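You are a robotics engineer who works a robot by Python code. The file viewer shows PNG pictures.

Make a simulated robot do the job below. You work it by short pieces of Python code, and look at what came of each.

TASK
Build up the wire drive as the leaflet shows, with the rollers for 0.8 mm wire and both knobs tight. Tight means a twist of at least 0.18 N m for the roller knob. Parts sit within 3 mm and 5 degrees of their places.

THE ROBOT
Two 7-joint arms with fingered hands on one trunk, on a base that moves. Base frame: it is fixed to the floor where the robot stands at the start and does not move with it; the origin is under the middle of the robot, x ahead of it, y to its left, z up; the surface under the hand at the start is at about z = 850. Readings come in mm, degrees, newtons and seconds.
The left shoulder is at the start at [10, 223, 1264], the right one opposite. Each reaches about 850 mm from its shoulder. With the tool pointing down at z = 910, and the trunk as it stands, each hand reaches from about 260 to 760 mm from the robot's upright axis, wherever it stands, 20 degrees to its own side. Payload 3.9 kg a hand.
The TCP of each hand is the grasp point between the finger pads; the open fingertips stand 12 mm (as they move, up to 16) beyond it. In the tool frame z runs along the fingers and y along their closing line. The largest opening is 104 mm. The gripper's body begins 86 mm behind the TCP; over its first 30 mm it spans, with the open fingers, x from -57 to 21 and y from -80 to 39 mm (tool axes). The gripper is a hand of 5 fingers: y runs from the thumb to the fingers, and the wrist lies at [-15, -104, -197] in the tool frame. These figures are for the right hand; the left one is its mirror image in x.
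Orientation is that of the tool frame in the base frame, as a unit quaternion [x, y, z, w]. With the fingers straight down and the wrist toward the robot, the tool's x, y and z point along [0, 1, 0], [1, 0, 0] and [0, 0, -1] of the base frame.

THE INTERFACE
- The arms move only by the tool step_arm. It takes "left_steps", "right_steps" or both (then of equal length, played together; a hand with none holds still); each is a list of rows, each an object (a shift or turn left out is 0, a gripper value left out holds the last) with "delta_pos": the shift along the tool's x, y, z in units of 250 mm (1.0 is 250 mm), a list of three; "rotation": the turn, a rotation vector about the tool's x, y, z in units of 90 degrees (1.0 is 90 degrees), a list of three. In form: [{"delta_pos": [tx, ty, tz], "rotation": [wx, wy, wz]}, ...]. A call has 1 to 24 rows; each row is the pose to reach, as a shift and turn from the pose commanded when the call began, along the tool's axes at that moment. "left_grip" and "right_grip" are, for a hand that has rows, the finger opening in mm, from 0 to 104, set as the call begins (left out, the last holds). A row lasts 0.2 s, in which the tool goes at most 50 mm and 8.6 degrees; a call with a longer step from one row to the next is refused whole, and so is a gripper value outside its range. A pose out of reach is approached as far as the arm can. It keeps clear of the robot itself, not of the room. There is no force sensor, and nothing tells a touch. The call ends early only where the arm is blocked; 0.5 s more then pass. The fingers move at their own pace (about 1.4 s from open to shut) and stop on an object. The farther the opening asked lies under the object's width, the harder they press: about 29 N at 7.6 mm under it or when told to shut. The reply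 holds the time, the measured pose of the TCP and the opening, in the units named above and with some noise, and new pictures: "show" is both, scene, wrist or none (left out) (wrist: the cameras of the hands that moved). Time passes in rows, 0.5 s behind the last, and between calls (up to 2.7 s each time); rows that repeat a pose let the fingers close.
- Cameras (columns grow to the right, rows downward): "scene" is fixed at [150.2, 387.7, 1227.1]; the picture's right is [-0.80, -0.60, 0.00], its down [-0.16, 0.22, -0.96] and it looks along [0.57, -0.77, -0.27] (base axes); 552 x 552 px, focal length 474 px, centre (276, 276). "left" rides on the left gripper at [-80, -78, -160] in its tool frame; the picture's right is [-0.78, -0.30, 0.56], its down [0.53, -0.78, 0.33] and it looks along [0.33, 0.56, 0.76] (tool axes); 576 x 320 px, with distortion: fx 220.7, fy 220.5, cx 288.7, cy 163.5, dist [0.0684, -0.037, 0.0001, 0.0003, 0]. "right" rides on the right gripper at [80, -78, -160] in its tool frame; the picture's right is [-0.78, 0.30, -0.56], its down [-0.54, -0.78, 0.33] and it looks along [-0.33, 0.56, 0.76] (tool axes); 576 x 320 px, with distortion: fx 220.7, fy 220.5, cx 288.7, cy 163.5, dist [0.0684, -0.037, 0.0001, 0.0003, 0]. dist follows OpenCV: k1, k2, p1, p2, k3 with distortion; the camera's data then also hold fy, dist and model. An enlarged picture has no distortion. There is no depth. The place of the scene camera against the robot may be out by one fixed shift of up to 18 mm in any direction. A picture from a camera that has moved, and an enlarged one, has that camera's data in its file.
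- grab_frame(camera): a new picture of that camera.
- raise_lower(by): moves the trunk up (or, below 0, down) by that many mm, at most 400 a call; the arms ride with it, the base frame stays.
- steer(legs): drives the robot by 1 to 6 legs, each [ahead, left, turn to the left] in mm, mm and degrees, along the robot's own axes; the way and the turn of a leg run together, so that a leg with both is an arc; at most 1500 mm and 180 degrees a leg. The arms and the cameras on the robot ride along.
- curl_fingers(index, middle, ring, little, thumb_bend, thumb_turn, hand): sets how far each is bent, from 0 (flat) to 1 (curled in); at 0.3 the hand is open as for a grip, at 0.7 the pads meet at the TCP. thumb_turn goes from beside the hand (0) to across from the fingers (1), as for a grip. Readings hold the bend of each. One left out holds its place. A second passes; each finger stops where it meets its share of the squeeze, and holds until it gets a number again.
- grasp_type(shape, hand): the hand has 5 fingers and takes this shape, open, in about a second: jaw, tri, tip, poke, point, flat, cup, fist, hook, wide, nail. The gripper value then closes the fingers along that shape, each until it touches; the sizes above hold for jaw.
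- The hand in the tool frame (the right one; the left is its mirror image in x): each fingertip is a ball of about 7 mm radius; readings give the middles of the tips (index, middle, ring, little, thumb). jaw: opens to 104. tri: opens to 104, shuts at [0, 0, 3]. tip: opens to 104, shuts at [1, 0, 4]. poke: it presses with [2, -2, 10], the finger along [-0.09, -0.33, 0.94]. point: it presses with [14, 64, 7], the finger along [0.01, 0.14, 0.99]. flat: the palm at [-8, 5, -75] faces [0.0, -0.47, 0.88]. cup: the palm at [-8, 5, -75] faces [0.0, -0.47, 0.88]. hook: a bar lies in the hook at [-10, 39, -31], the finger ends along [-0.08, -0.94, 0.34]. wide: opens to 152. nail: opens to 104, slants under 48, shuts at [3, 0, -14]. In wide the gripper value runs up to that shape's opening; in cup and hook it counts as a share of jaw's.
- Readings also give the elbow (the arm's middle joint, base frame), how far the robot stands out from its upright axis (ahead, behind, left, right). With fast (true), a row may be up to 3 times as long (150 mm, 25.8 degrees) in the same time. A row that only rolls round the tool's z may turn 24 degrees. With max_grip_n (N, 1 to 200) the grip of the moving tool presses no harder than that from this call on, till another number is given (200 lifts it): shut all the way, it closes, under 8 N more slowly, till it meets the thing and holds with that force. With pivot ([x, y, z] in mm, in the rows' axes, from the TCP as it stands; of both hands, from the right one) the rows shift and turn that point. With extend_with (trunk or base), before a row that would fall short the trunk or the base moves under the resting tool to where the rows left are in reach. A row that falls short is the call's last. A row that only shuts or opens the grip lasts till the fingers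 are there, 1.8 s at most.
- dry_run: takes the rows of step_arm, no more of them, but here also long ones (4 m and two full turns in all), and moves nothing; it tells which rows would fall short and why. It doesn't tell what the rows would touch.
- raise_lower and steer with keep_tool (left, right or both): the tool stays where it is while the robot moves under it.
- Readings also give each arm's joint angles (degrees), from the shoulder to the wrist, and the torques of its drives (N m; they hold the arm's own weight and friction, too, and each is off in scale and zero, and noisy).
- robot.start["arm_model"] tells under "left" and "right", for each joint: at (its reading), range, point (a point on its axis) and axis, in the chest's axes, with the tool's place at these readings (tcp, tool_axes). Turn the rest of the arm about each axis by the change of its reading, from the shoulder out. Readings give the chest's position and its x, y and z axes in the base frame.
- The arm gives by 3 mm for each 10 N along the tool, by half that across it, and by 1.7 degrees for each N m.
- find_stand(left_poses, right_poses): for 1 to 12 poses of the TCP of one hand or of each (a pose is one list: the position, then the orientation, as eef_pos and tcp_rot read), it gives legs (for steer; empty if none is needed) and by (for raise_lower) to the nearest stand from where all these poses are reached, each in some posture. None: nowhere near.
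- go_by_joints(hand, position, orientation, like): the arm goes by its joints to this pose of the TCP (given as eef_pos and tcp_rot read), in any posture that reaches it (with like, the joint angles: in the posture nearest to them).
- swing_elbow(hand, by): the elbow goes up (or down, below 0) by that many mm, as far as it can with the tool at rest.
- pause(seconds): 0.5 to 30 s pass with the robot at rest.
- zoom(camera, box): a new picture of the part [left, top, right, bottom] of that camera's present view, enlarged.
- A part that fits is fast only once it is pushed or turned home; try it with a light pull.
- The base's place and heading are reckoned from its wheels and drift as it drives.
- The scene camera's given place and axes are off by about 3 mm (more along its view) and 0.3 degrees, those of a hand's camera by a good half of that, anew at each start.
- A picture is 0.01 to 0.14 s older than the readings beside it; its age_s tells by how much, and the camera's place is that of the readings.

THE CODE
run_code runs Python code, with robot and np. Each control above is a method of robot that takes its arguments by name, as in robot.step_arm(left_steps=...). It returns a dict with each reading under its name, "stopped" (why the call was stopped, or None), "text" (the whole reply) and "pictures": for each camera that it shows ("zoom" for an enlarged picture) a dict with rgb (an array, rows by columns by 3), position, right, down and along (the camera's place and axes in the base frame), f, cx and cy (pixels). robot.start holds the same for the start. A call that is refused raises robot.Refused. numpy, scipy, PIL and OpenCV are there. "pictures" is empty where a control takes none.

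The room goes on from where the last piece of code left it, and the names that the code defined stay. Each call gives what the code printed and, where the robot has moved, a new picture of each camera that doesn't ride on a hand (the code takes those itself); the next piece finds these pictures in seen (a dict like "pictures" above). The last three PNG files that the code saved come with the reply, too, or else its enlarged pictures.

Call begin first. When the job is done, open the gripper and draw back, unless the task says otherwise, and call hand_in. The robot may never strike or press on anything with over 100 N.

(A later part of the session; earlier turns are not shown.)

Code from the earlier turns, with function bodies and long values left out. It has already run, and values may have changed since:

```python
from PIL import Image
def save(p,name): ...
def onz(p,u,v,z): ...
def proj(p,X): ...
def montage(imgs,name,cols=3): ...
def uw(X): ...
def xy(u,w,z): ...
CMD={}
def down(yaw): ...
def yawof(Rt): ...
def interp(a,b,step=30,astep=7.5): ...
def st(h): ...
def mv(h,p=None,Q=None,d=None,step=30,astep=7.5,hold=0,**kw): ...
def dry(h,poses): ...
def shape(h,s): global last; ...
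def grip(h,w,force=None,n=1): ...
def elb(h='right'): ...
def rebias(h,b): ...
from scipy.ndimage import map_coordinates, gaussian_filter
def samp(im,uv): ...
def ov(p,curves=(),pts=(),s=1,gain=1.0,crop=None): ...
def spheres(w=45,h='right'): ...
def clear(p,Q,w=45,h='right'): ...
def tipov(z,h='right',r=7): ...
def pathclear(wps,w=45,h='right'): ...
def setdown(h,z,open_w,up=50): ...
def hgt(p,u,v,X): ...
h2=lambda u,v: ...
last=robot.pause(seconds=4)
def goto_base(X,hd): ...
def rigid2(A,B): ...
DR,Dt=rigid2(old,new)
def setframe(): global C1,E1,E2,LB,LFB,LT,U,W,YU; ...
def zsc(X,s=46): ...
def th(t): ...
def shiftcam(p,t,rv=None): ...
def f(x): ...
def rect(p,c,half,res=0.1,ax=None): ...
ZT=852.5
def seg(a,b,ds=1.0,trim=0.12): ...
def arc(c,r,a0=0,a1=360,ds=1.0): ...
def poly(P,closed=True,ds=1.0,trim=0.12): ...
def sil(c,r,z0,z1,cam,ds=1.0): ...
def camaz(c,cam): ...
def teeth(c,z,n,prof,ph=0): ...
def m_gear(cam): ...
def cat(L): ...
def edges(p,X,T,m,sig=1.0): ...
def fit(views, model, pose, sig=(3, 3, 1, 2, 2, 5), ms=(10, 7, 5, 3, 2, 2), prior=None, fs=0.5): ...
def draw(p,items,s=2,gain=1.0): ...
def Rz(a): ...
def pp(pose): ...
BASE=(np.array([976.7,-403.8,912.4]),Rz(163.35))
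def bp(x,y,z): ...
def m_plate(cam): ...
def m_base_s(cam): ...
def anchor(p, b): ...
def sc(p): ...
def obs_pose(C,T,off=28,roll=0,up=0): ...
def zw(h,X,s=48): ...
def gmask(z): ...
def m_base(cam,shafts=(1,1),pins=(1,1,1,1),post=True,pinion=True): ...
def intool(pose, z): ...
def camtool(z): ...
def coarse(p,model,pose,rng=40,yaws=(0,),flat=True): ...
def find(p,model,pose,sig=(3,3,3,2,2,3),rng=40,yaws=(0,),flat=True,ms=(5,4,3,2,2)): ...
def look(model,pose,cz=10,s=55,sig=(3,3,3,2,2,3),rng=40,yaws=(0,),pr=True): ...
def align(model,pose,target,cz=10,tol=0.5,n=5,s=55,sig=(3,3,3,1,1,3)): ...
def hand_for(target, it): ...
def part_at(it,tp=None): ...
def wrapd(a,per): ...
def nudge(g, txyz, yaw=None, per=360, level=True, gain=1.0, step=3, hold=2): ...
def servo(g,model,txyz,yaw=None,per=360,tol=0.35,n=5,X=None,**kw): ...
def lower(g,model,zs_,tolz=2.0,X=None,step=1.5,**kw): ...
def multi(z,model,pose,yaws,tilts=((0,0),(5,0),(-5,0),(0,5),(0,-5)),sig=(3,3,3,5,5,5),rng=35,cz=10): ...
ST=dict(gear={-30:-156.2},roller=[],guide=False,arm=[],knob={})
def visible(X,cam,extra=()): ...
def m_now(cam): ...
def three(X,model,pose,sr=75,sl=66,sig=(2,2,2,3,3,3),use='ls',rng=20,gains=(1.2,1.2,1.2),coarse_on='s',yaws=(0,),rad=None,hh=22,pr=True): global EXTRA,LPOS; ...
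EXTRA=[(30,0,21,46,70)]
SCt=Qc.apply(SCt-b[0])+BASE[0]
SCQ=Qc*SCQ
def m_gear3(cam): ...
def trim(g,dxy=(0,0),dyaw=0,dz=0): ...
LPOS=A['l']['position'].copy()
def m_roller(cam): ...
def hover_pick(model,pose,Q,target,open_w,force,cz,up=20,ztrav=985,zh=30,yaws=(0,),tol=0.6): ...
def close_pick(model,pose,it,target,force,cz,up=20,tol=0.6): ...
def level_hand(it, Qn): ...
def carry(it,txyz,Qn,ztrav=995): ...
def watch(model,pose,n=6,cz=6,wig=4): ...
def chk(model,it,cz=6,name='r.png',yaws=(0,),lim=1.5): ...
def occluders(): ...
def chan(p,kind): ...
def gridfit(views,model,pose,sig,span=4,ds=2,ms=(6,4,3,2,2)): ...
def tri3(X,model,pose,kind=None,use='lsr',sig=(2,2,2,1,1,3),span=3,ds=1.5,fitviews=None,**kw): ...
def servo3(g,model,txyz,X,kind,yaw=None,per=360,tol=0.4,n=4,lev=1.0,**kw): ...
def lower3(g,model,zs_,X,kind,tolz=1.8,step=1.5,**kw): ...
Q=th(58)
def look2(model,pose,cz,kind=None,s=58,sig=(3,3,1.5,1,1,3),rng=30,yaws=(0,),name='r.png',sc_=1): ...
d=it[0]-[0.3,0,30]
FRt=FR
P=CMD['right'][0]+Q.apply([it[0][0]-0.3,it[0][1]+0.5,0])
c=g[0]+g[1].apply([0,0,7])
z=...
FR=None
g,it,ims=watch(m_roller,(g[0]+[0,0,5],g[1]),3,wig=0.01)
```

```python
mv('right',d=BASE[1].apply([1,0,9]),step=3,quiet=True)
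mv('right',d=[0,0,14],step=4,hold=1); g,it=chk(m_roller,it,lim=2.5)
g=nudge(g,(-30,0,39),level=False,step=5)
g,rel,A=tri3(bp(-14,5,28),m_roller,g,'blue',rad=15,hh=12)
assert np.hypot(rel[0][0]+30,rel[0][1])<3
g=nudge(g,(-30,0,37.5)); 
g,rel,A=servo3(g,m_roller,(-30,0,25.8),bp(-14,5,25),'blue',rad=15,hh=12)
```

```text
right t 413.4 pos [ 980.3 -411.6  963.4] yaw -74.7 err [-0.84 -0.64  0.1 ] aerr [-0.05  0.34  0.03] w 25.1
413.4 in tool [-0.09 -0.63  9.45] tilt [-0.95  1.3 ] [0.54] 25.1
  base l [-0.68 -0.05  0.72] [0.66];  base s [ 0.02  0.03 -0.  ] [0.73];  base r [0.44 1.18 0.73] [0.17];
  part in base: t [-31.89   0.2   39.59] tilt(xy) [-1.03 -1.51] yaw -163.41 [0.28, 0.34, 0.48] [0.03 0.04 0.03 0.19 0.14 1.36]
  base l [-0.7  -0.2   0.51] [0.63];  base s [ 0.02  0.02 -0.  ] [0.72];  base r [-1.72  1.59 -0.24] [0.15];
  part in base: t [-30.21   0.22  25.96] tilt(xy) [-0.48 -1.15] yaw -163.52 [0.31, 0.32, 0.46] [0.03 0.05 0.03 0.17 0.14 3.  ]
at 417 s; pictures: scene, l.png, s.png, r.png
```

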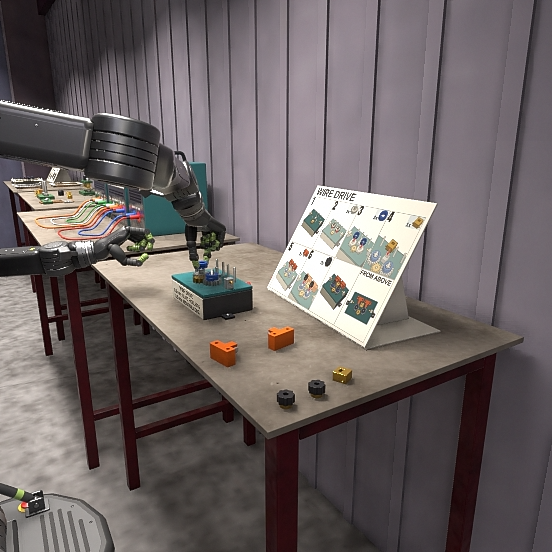

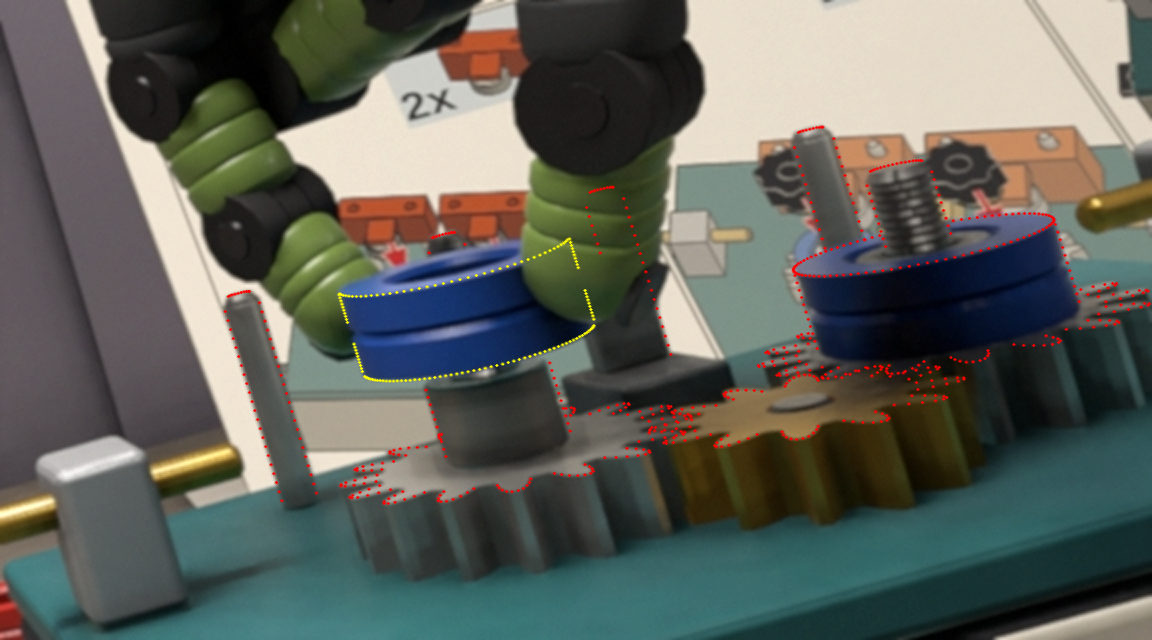

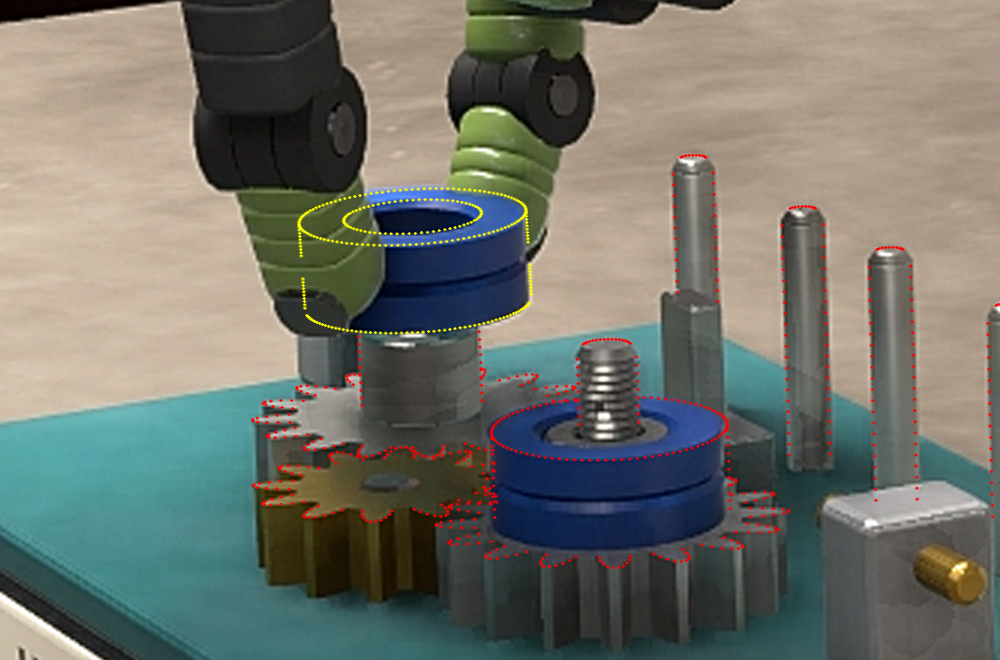

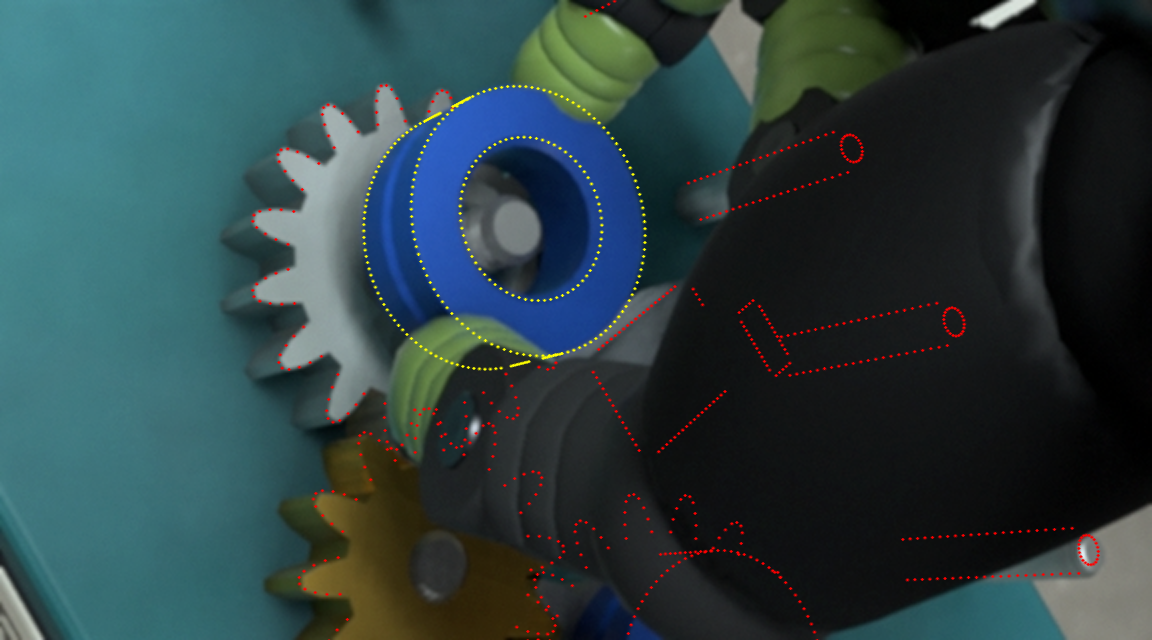

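```python
g,rel,A,ok=lower3(g,m_roller,[21,17,12.6],bp(-14,5,22),'blue',rad=15,hh=12)
if ok:
    grip('right',38,n=3)
    mv('right',d=[0,0,50],step=6)
    Q=th(90); P=bp(0,5,0)+Q.apply([-55,30,0]); P[2]=990; mv('right',P,Q,hold=2)
    g,rel,A=tri3(bp(0,5,18),m_roller,(bp(-30,0,11),Rz(0)),'blue',sr=80,span=1.5)
    ST['roller']=[30,-30]
```

```text
aim 21 arm err [ 0.19 -0.33 -0.66] w 25.1
  base l [-0.62 -0.23  0.51] [0.61];  base s [ 0.01  0.02 -0.01] [0.69];  base r [-0.49  1.51  0.55] [0.17];
  part in base: t [-30.35   0.68  20.62] tilt(xy) [-0.57 -1.22] yaw -163.55 [0.31, 0.37, 0.47] [0.03 0.04 0.03 0.17 0.14 2.99]
aim 17 arm err [ 0.89  0.27 -0.84] w 25.1
  base l [-0.68 -0.14  0.53] [0.62];  base s [ 0.01  0.02 -0.01] [0.68];  base r [-0.41  0.8   0.36] [0.17];
  part in base: t [-30.43   0.45  17.21] tilt(xy) [-0.52 -1.64] yaw -163.54 [0.32, 0.32, 0.5] [0.03 0.04 0.03 0.19 0.14 2.99]
aim 12.6 arm err [ 0.79  0.37 -0.23] w 25.1
  base l [-0.68 -0.14  0.51] [0.6];  base s [ 0.01  0.01 -0.01] [0.65];  base r [-0.27  0.99  0.64] [0.17];
  part in base: t [-30.09   0.66  13.01] tilt(xy) [-0.2  -0.94] yaw -162.65 [0.26, 0.29, 0.52] [0.03 0.04 0.03 0.17 0.13 1.79]
grip 38 -> 37.9 [0.55, 0.93, 0.95, 0.97, 0.55, 1.0] [[0.1, 26.4, 3.4], [-9.7, -3.5, -47.4], [-24.7, -7.4, -56.2], [-37.2, -7.5, -63.3], [0.2, -26.3, 3.1]]
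right t 424.9 pos [1006.7 -415.2  986.3] yaw -74.5 err [ 1.09 -1.13  0.07] aerr [-0.05  0.06  0.26] w 38.2
right t 426.6 pos [ 914.  -422.3  990.5] yaw -106.6 err [ 0.04 -0.83  0.5 ] aerr [ 0.11 -0.02  0.19] w 38.2
  base l [-0.52 -0.1   0.59] [0.7];  base s [0.01 0.01 0.  ] [0.71];  base r [-1.14  0.61  0.94] [0.44];
  part in base: t [-30.14   0.61  10.94] tilt(xy) [-0.24 -0.49] yaw -155.04 [0.52, 0.63, 0.53] [0.02 0.03 0.02 0.11 0.1  0.36]
at 427 s; pictures: scene, l.png, s.png, r.png
```

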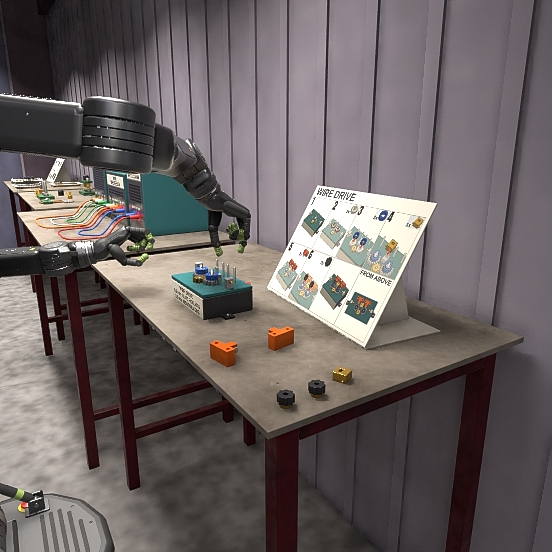

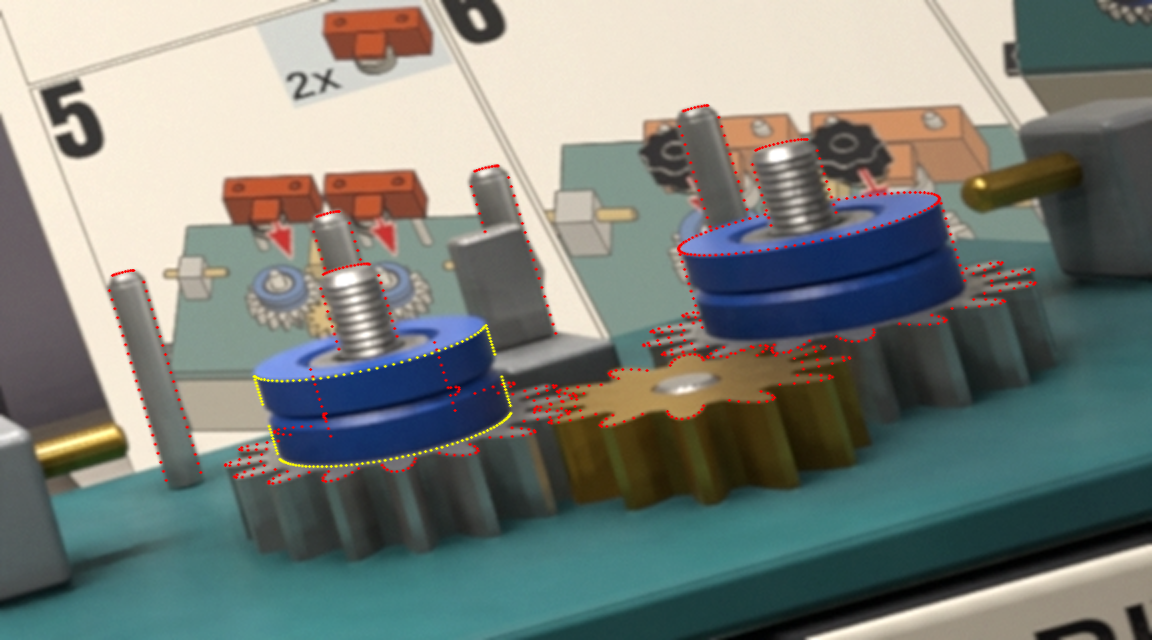

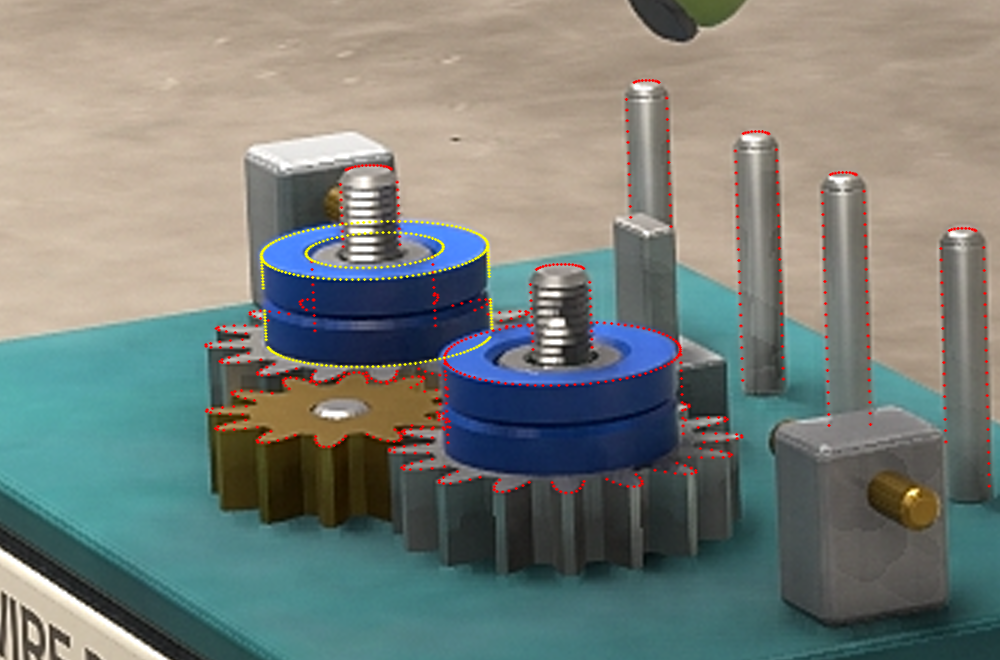

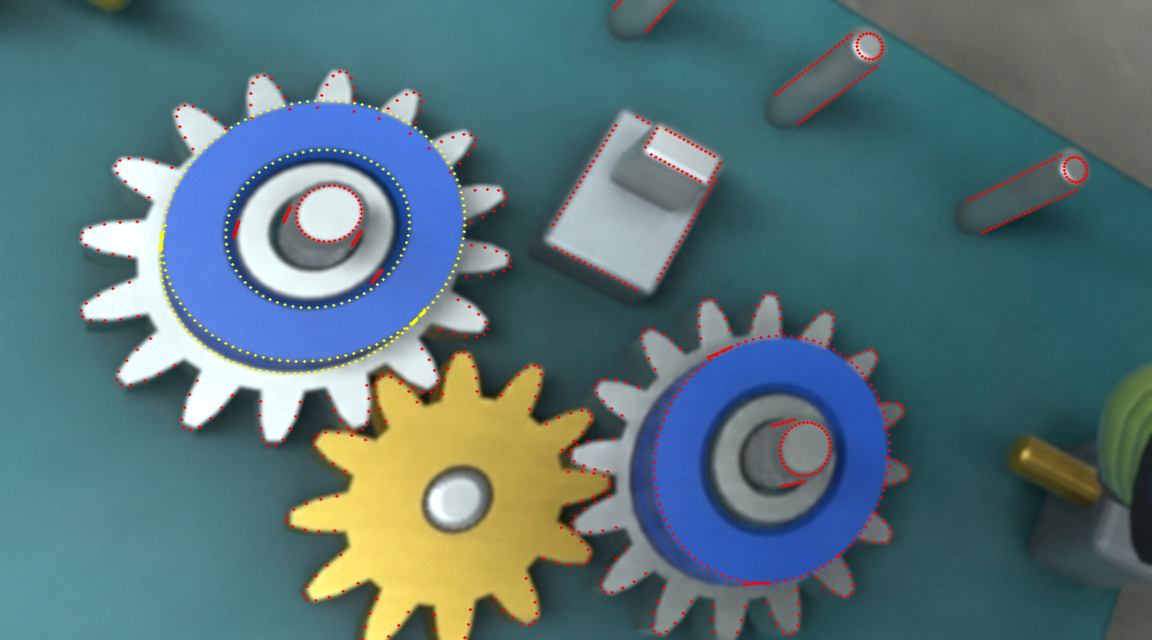

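```python
print(last['chest position'],uw(last['chest position']))
for nm,P,t in [('guide',xy(67,175,866),65),('guide',xy(67,175,866),155),('knob',xy(50,50,870),90),('knob',xy(50,112,870),100),('arm1',xy(233,41,878),169),('post',bp(0,24,26),180),('pinL',bp(-30,45,50),180),('pinR',bp(30,45,50),180),('post',bp(0,24,26),0)]:
    tx=dry('right',interp(CMD['right'],(P,th(t)),100,20)); print(nm,t,tx.split('right fingertips')[0][:600])
```

```text
[1246.4, 89.0, 1267.3] [ 646.06 -403.5  1267.3 ]
guide 65 right hand would fall short: row 5 (row 5: the arm is stretched; short by 25.0 mm and 1.0 degrees; the last pose is in reach with the trunk moved by -200.0 mm; with extend_with the robot looks for a place from which the rows are in reach)

guide 155 every row is in reach

knob 90 every row is in reach

knob 100 every row is in reach

arm1 169 every row is in reach

post 180 every row is in reach

pinL 180 every row is in reach

pinR 180 every row is in reach

post 0 every row is in reach
at 427 s; pictures: scene
```

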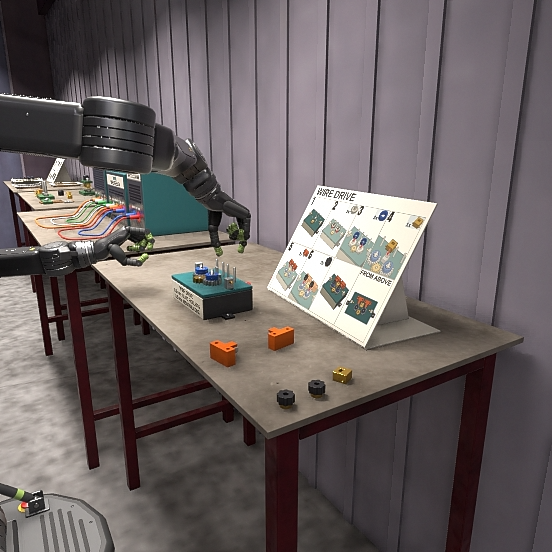

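```python
last=robot.steer(legs=[[25,-52,0]],keep_tool='both'); print(last['stopped'],last['robot x, y, heading']); st('right'); st('left'); elb(); elb('left')
mv('right',d=[0,0,0.01],hold=2); 
def reanchor():
    global BASE,DR,Dt,SCQ,SCt,LPOS,EXTRA
    EXTRA=[]
    z=gmask(zw('right',bp(0,5,15),80)); b,inf=find(z,m_now,BASE,sig=(5,5,1,.1,.1,1),rng=50,yaws=(-1.5,0,1.5)); print('right',pp(b),inf['inl'])
    xa=b[1].apply([1,0,0]); nb=(np.r_[b[0][:2],BASE[0][2]],Rz(np.degrees(np.arctan2(xa[1],xa[0]))))
    Qc=nb[1]*BASE[1].inv(); tc=nb[0]-Qc.apply(BASE[0])
    # scene camera: fold the change into its correction, table frame: into DR,Dt
    Qs=Qc*SCQ*Qc.inv(); SCt=Qc.apply(SCt)+tc-Qs.apply(tc); SCQ=Qs
    Dt=Qc.apply(Dt)+tc; DR=Qc*DR; setframe(); BASE=nb
    zl=gmask(zw('left',bp(0,10,22),75)); b,inf=find(zl,m_now,BASE,sig=(3,3,3,.1,.1,.1),flat=False,rng=40); print('left',pp(b),inf['inl']); LPOS=anchor(zl,b)['position']
reanchor()
_,_,A=three(bp(0,5,18),None,(bp(0,0,100),Rz(0)),use='lsr',sr=80)
```

```text
None [1181.6, 58.2, -108.8]
right t 428.9 pos [ 914.5 -420.6  990. ] yaw -106.4 err [0.54 0.87 0.  ] aerr [0.13 0.1  0.31] w 38.2
left t 428.9 pos [1137.  -367.2  955.8] yaw -96.9 err [1.98 1.37 3.2 ] aerr [-0.    0.03  0.16] w 9.1
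elbow uw [ 198.95  -73.28 1226.3 ] [81.7, 32.8, -93.2, 98.1, 46.7, -69.2, 72.4]
elbow uw [ 928.67 -389.54  966.  ] [-14.3, 22.0, -28.8, 115.1, -95.4, -21.8, 122.1]
right t 429.5 pos [ 914.7 -420.5  990.1] yaw -106.4 err [0.74 0.97 0.09] aerr [0.13 0.1  0.31] w 38.2
right t [ 975.91 -402.96  911.93] tilt(xy) [-0.08 -0.04] yaw 163.12 [0.43]
left t [ 976.64 -404.68  912.58] tilt(xy) [0.12 0.26] yaw 163.23 [0.75]
  base l [ 0.38 -0.52  1.44] [0.73];  base s [0.01 0.   0.01] [0.77];  base r [ 0.01  0.   -0.49] [0.42];
at 430 s; pictures: scene, l.png, s.png, r.png
```

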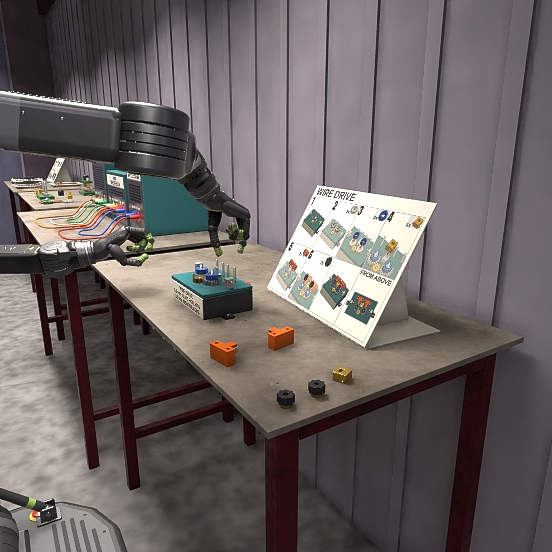

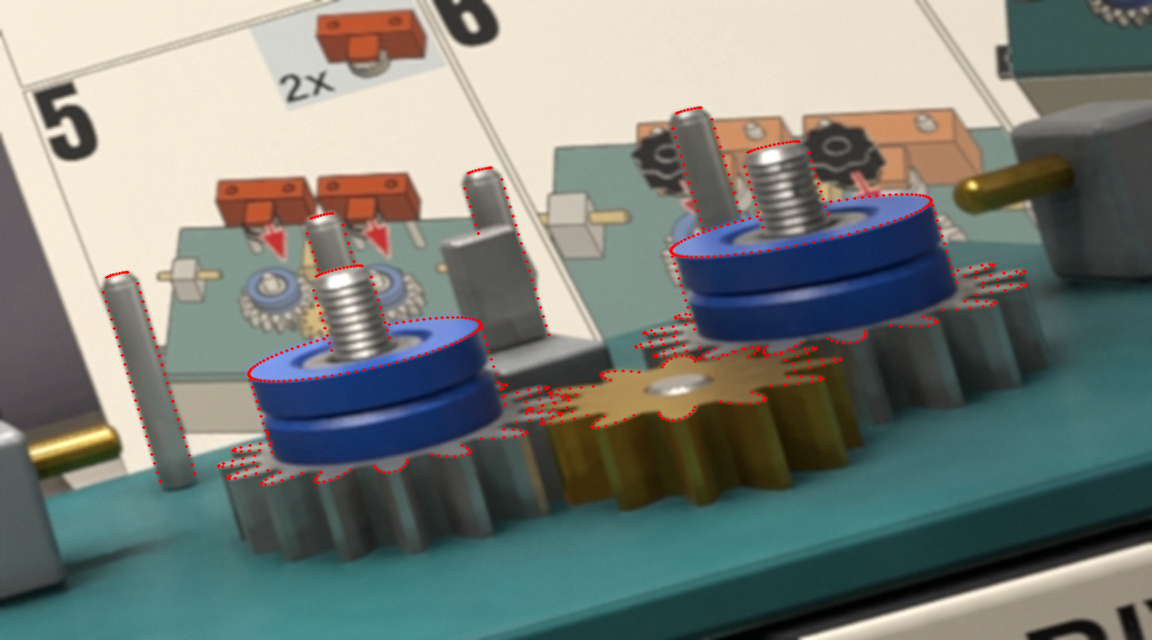

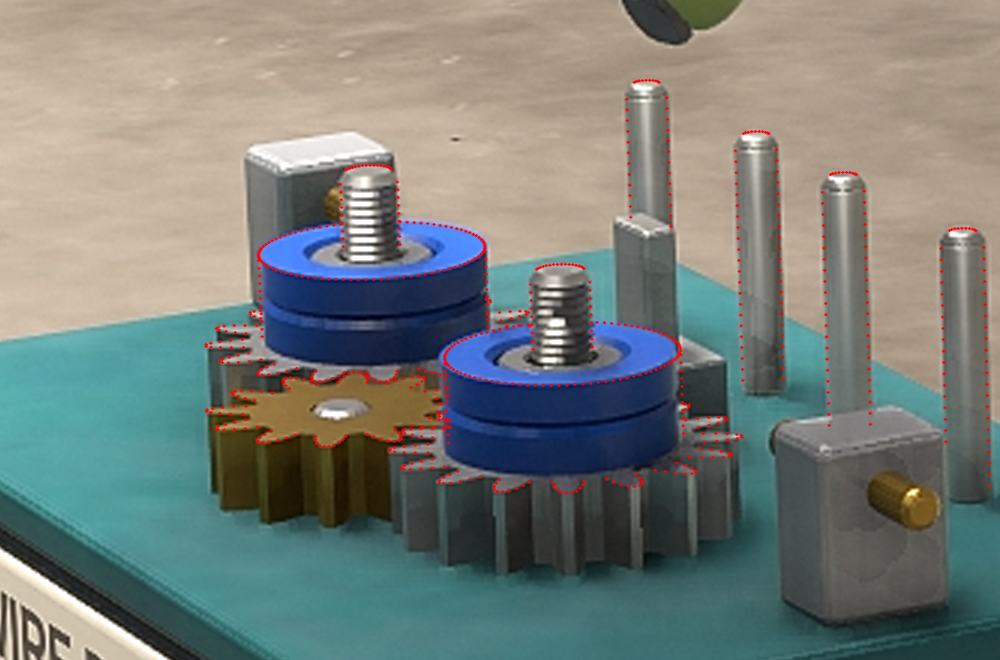

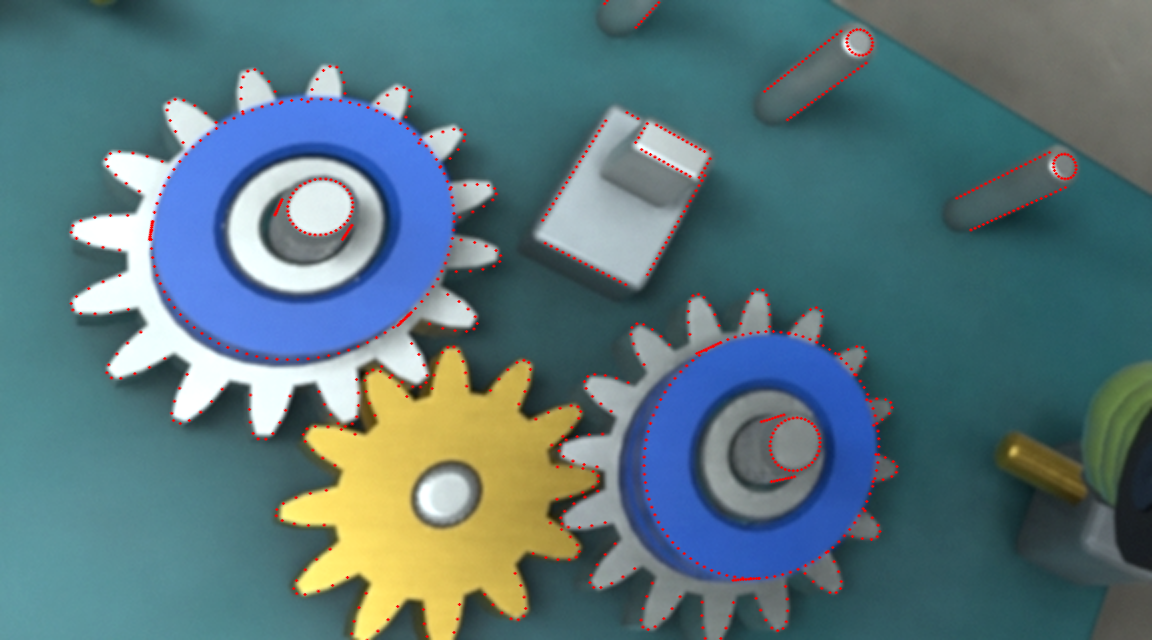

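```python
def toB(X): return BASE[1].inv().apply(np.asarray(X)-BASE[0])
AP=A
def postm(a,b,yc,xc=0):
    def m(cam):
        C=np.array([[xc+sx*a,yc+sy*b] for sx in (1,-1) for sy in (1,-1)]); ang=np.unwrap(np.arctan2(C[:,1]-cam[1],C[:,0]-cam[0]))
        return [seg([*C[k],20],[*C[k],28],0.4) for k in (ang.argmin(),ang.argmax())]
    return m
for k in 'ls':
    p=A[k]; cam=toB(p['position']); c=np.array([0,25.95,0]); d=(c-cam)[:2]; d/=np.linalg.norm(d); rt=np.array([d[1],-d[0],0])
    t=np.arange(-9,9,0.05); prof=[]
    for zz in np.arange(24,28,0.3):
        X=BASE[0]+BASE[1].apply(c+[0,0,zz]+t[:,None]*rt); prof.append(samp(np.asarray(p['rgb']).astype(float),proj(p,X)))
    gr=np.linalg.norm(np.gradient(gaussian_filter(np.mean(prof,0),(2,0)),axis=0),axis=1)
    pk=[i for i in range(1,len(t)-1) if gr[i]>gr[i-1] and gr[i]>=gr[i+1] and gr[i]>0.8]; print(k,rt,[(round(t[i],2),round(gr[i],1)) for i in pk])
Xg=xy(67,172,ZT+16); Q=th(65)
P=Xg+Q.apply([-20,10,0]); P[2]=990; mv('right',P,th(80),quiet=True); P[2]=925; mv('right',P,Q,hold=2); elb()
ZG=zw('right',Xg,48); Image.fromarray(ov(ZG,s=2,gain=1.2)).save('r.png'); SG=zsc(Xg,30); Image.fromarray(ov(SG,s=2,gain=1.2)).save('s.png')
```

```text
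l [ 0.92 -0.39  0.  ] [(np.float64(-6.75), np.float64(0.9)), (np.float64(-6.15), np.float64(1.4)), (np.float64(-5.2), np.float64(5.2)), (np.float64(5.6), np.float64(10.6)), (np.float64(8.15), np.float64(4.2))]
s [0.42 0.91 0.  ] [(np.float64(-8.2), np.float64(1.0)), (np.float64(-4.6), np.float64(1.1)), (np.float64(-3.95), np.float64(6.1)), (np.float64(-0.6), np.float64(1.2)), (np.float64(-0.1), np.float64(1.8)), (np.float64(0.6), np.float64(2.6)), (np.float64(3.5), np.float64(0.8)), (np.float64(4.15), np.float64(15.6)), (np.float64(4.6), np.float64(2.0))]
right t 435.2 pos [ 507.1 -306.8  926.3] yaw -81.6 err [-0.22 -1.5   1.3 ] aerr [-0.02  0.23  0.35] w 38.2
elbow uw [  98.58 -172.12 1197.8 ] [67.6, 56.5, -78.2, 42.4, 117.9, -51.3, -56.3]
at 435 s; pictures: scene, r.png, s.png
```

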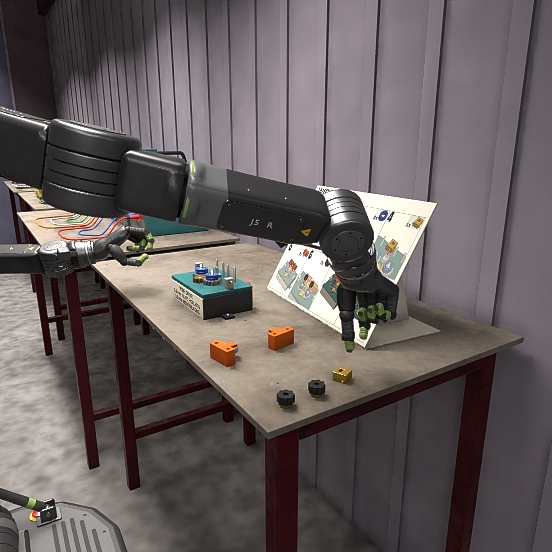

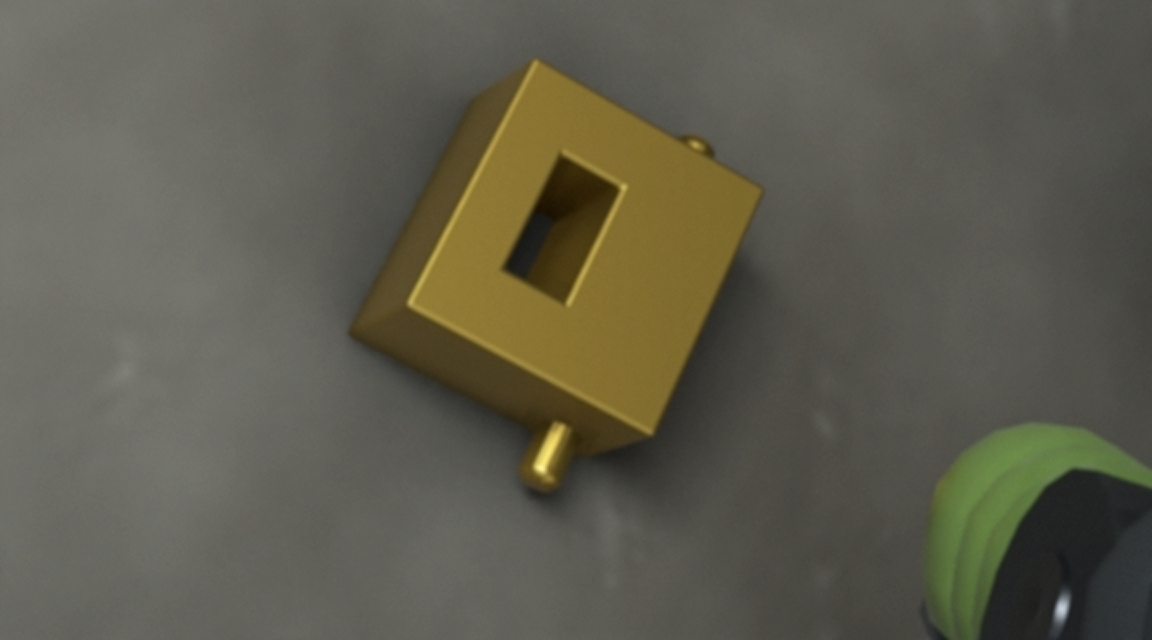

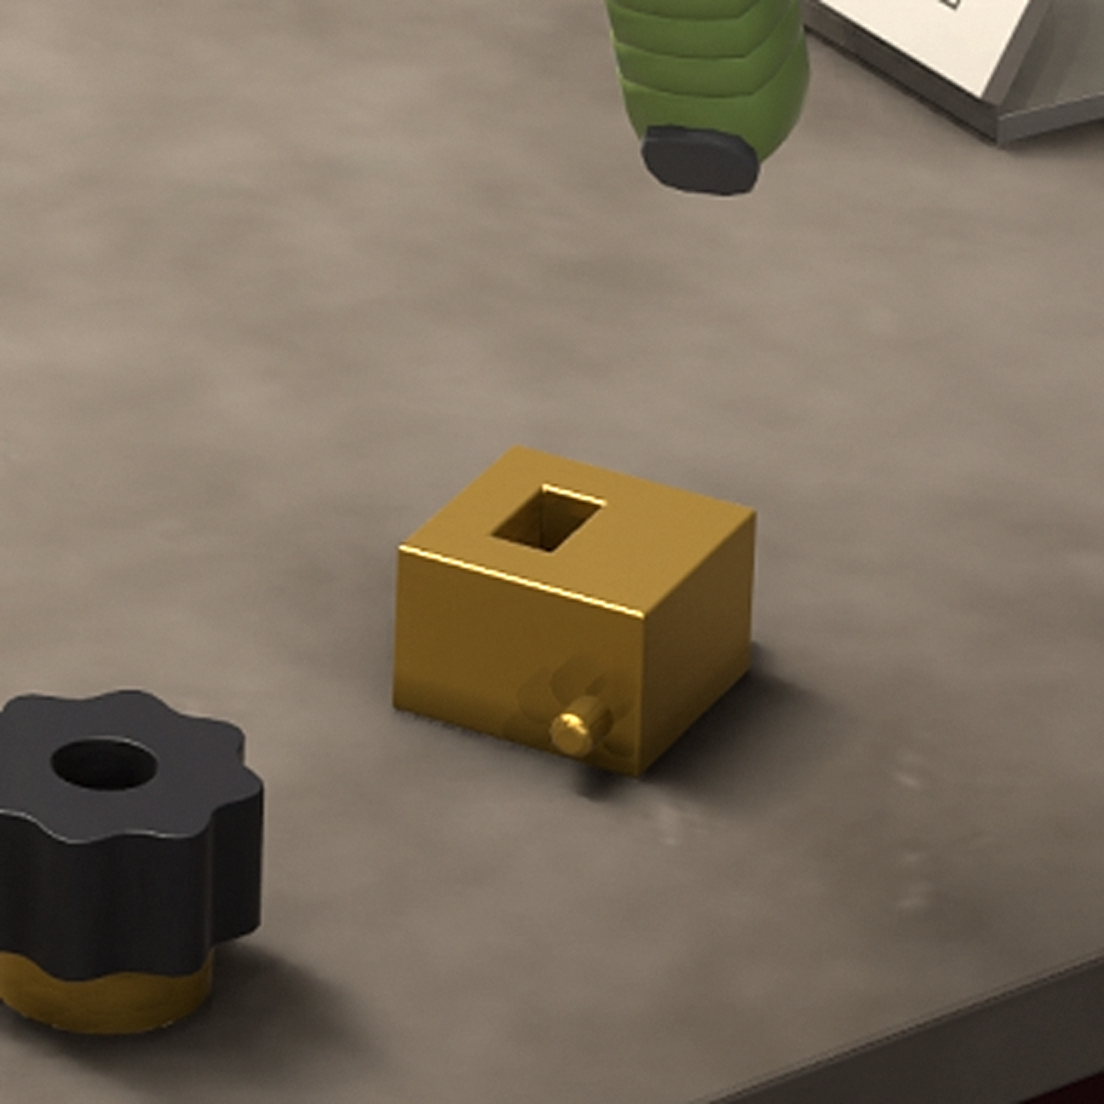

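```python
Bq=onz(SG,*h2(640,777),ZT); print('h',hgt(SG,*h2(643,616),Bq)-ZT, 'nozzle z',hgt(SG,*h2(590,722),onz(SG,*h2(592,764),ZT))-ZT)
zt=ZT+15.5
T=np.array([onz(ZG,*h2(*q),zt) for q in [(535,59),(765,189),(653,436),(408,304),(562,152),(627,187),(569,305),(502,268)]])
gc=T[4:].mean(0); gy=(T[0]+T[3]-T[1]-T[2]); gy/=np.linalg.norm(gy); gx=np.cross(gy,[0,0,1])
for t in T: print(round((t-gc)@gx,2),round((t-gc)@gy,2))
print(uw(gc),np.degrees(np.arctan2(gx[1],gx[0])), 'back dir theta',YU-np.degrees(np.arctan2(gy[1],gy[0])))
t=onz(ZG,*h2(541,475),ZT+5); print('nozzle',(t-gc)@gx,(t-gc)@gy)
```

```text
h 15.647237087630629 nozzle z 4.088801388923912
11.55 8.97
11.72 -14.7
-11.96 -14.68
-11.79 8.87
5.56 3.2
5.68 -3.27
-5.65 -3.22
-5.59 3.3
[ 72.33 176.56 868.  ] -81.89590225636456 back dir theta -25.079915444604424
nozzle -16.245509680461293 -10.369862578546106
at 435 s; pictures: none, as the robot has not moved
```

```python
def boxedges(x0,x1,y0,y1,z0,z1,cam,ds=0.7):
    cam=np.asarray(cam); vis={('x',0):cam[0]<x0,('x',1):cam[0]>x1,('y',0):cam[1]<y0,('y',1):cam[1]>y1,('z',0):cam[2]<z0,('z',1):cam[2]>z1}
    X=(x0,x1);Y=(y0,y1);Zz=(z0,z1); L=[]
    for i in (0,1):
        for j in (0,1):
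            if vis[('y',i)] or vis[('z',j)]: L.append(seg([x0,Y[i],Zz[j]],[x1,Y[i],Zz[j]],ds,0.06))
            if vis[('x',i)] or vis[('z',j)]: L.append(seg([X[i],y0,Zz[j]],[X[i],y1,Zz[j]],ds,0.06))
            if vis[('x',i)] or vis[('y',j)]: L.append(seg([X[i],Y[j],z0],[X[i],Y[j],z1],ds,0.06))
    return L
def m_guide(cam):
    L=boxedges(-11.8,11.8,-14.7,8.9,0,15.6,cam)
    if np.degrees(np.arctan2(cam[2]-15,np.hypot(cam[0],cam[1])))>12: L+=poly([(-5.6,-3.25,15.6),(5.6,-3.25,15.6),(5.6,3.25,15.6),(-5.6,3.25,15.6)],ds=0.5)
    return L
GD=(np.r_[gc[:2],ZT],Rz(-81.9)); GD,inf=fit(ZG,m_guide,GD,sig=(2,2,2,2,2,2),ms=(4,3,2)); print(pp(GD),inf)
Q=down(-81.9); tg=np.array([1.2,0,13.2])
grip('right',38)
mv('right',GD[0]-Q.apply(tg)+[0,0,22],Q,step=12,hold=2)
z,GD,it=look2(m_guide,GD,8,sig=(3,3,1,.5,.5,3))
mv('right',d=Q.apply(it[0]-tg-[0,0,3]),step=5,hold=2)
z,GD,it=align(m_guide,GD,tg,cz=8,tol=0.6,sig=(3,3,1,.5,.5,3)); print((it[1]).as_euler('zyx',degrees=True))
grip('right',0,force=7,n=6)
mv('right',d=[0,0,5],step=2,hold=2)
g,it,ims=watch(m_guide,(GD[0]+[0,0,5],GD[1]),4,cz=8,wig=3)
montage([draw(z,[(m_guide,GD)],1)]+ims[::2]+ims[-1:],'r.png',2); save(zsc(g[0]+[0,0,10],35),'s.png')
```

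```text
t [ 529.72 -298.17  852.5 ] tilt(xy) [-0.3  -0.35] yaw -81.88 {'inl': [0.85], 'sd': array([0.03, 0.06, 0.15, 0.11, 0.1 , 0.08])}
grip 38 -> 38.2 [0.55, 0.93, 0.95, 0.96, 0.55, 1.0] [[0.1, 26.4, 3.4], [-9.7, -3.5, -47.4], [-24.2, -8.0, -57.0], [-35.9, -8.7, -62.3], [0.2, -26.3, 3.1]]
right t 436.9 pos [ 528.2 -299.4  887.6] yaw -81.6 err [-0.34 -1.06 -0.1 ] aerr [-0.02  0.23  0.28] w 38.2
   t [ 529.68 -297.84  853.76] tilt(xy) [0.15 0.04] yaw -81.85 [0.67] in tool [ 1.75 -2.   34.23] tilt [0.07 0.04]
right t 438.4 pos [ 530.1 -298.3  870. ] yaw -81.6 err [ 1.3  -2.01  0.33] aerr [-0.02  0.23  0.28] w 38.2
   t [ 529.77 -297.23  852.86] tilt(xy) [0.15 0.21] yaw -81.82 [0.74] in tool [ 1.03  0.32 16.73]
   t [ 529.71 -299.4   853.13] tilt(xy) [0.1  0.24] yaw -81.79 [0.72] in tool [ 1.79  0.09 13.86]
   t [ 530.01 -298.08  853.26] tilt(xy) [0.14 0.25] yaw -81.74 [0.73] in tool [ 1.28  0.11 12.43]
   t [ 529.5  -297.82  854.22] tilt(xy) [0.26 0.2 ] yaw -81.79 [0.74] in tool [ 0.9  -0.11 13.37]
[-90.16   0.06 179.82]
grip 0 -> 20.3 [0.63, 1.0, 1.0, 1.0, 0.61, 1.0] [[0.8, 16.4, 4.9], [-8.0, -2.6, -56.7], [-24.3, -6.2, -63.0], [-37.2, -5.5, -70.2], [0.3, -19.2, 2.2]]
right t 444.1 pos [ 529.  -297.9  871.2] yaw -81.6 err [-0.36 -1.17 -0.06] aerr [-0.02  0.23  0.28] w 20.3
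444.1 in tool [ 1.98 -1.85 13.18] tilt [ 2.18 -0.47] [0.48] 20.3 [[0.8, 16.4, 4.9], [-7.7, -1.7, -58.4], [0.3, -19.2, 2.2]]
446.9 in tool [ 1.65 -1.95 13.07] tilt [ 2.08 -0.48] [0.47] 20.3 [[0.8, 16.4, 4.9], [-7.7, -1.7, -58.4], [0.3, -19.2, 2.2]]
449.7 in tool [ 2.09 -2.07 13.31] tilt [ 2.36 -0.58] [0.48] 20.3 [[0.8, 16.4, 4.9], [-7.7, -1.7, -58.4], [0.3, -19.2, 2.2]]
452.6 in tool [ 1.47 -2.16 13.29] tilt [ 2.06 -0.24] [0.47] 19.7 [[-0.3, 15.5, 3.8], [-7.7, -1.7, -58.4], [0.3, -19.2, 2.2]]
at 453 s; pictures: scene, r.png, s.png
```

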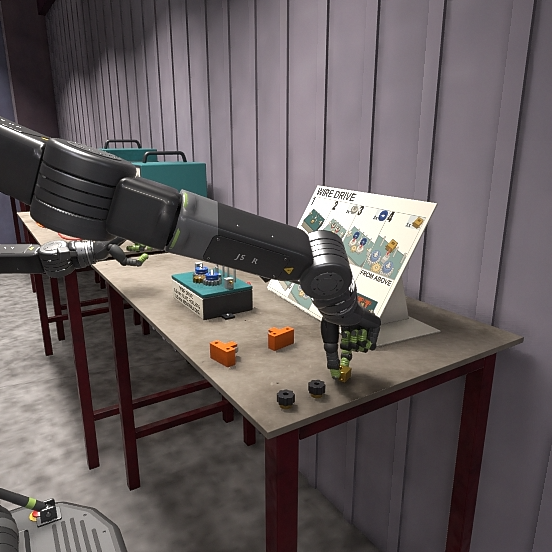

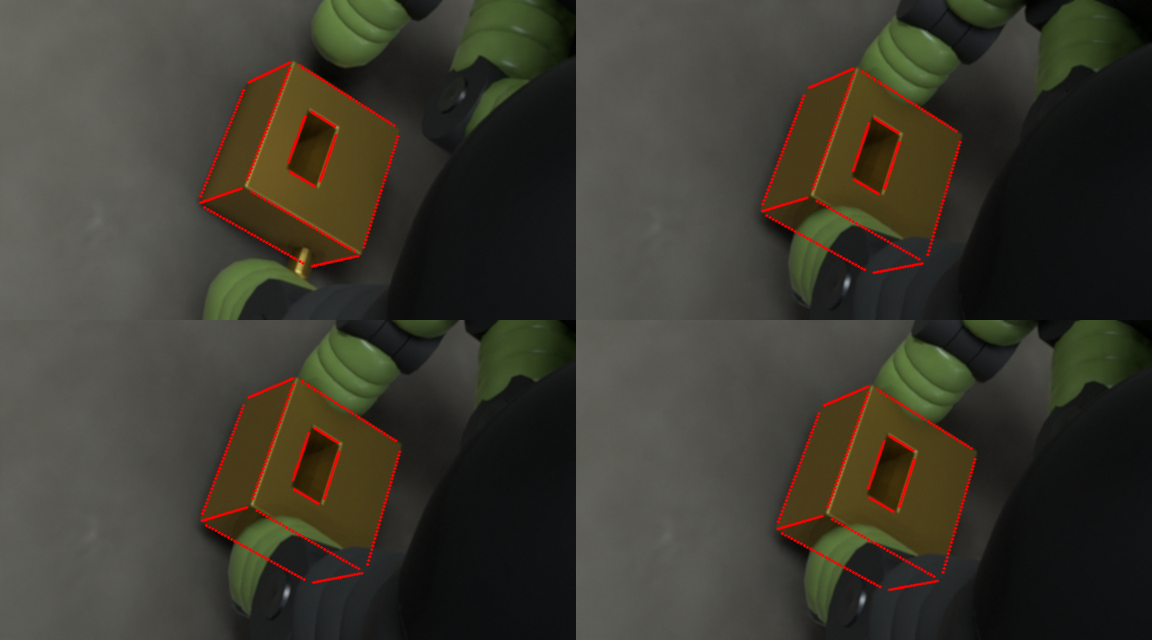

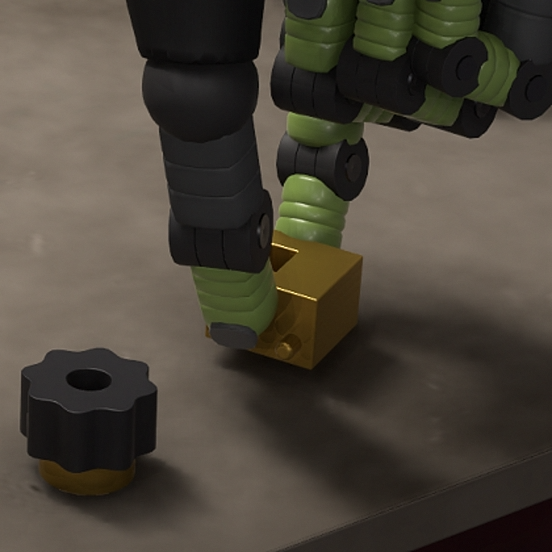

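```python
mv('right',d=[0,0,42],step=6,hold=1); g,it=chk(m_guide,it,cz=8,lim=2)
print(pathclear([(xy(360,130,915),th(125))],w=24))
mv('right',xy(360,130,915),th(125),step=15,astep=4,hold=1); g,it=chk(m_guide,it,cz=8,lim=2); elb()
mv('right',xy(375,140,975),th(150),step=10,astep=4,hold=1); g,it=chk(m_guide,it,cz=8,lim=2); elb()
Pt,Qt=hand_for((bp(0,26,45),BASE[1]),it); print(Pt,YU-yawof(Qt))
mv('right',np.r_[Pt[:2],975],Qt,step=12,astep=3,hold=1); mv('right',Pt,Qt,step=4,hold=2); elb(); g,it=chk(m_guide,it,cz=8,lim=2)
g,rel,A=tri3(bp(0,15,32),m_guide,g,None,rad=13,hh=15,sig=(2,2,2,1,1,1))
```

```text
right t 454.6 pos [ 529.7 -297.2  914.4] yaw -81.6 err [ 0.34 -0.47  1.14] aerr [-0.02  0.23  0.28] w 19.5
454.6 in tool [ 1.78 -1.55 14.04] tilt [2.25 0.62] [0.5] 19.5
[(99, 381)]
right t 459.8 pos [ 817.8 -338.6  915.5] yaw -141.8 err [-0.42 -0.62  0.5 ] aerr [ 0.1  -0.05  0.18] w 20.0
459.8 in tool [ 1.48 -1.98 13.42] tilt [ 4.36 -1.06] [0.65] 20.0
elbow uw [ 154.08 -119.43 1177.2 ] [68.2, 42.5, -90.3, 104.6, 33.8, -86.0, 101.7]
right t 461.7 pos [ 829.1 -353.3  976. ] yaw -166.6 err [-0.55 -1.37  1.  ] aerr [ 0.11 -0.23  0.37] w 20.0
461.7 in tool [ 1.18 -1.09 14.3 ] tilt [ 4.18 -0.8 ] [0.6] 20.0
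elbow uw [ 198.99  -80.86 1186.1 ] [72.5, 33.1, -83.5, 98.1, 42.8, -107.7, 117.4]
[ 967.55 -427.45  971.77] -179.4521552447211
right t 465.8 pos [ 967.3 -427.2  975.1] yaw 162.8 err [-0.25  0.25  0.1 ] aerr [-0.13 -0.07  0.37] w 20.0
right t 466.4 pos [ 968.2 -426.8  971.5] yaw 162.9 err [ 0.65  0.65 -0.27] aerr [-0.13 -0.07  0.46] w 20.0
elbow uw [ 410.27  -27.21 1222.  ] [82.3, -5.7, -97.1, 47.9, 67.9, -112.2, 138.9]
466.4 in tool [ 1.53 -1.14 13.8 ] tilt [ 4.76 -1.33] [0.46] 20.0
  base l [-0.71  0.23  0.79] [0.75];  base s [0.02 0.01 0.01] [0.77];  base r [-0.56 -1.05 -0.16] [0.29];
  part in base: t [-0.15 25.5  44.86] tilt(xy) [ 0.11 -0.15] yaw 0.18 [0.56, 0.44, 0.31] [0.05 0.04 0.02 0.12 0.14 0.18]
at 466 s; pictures: scene, l.png, s.png, r.png
```

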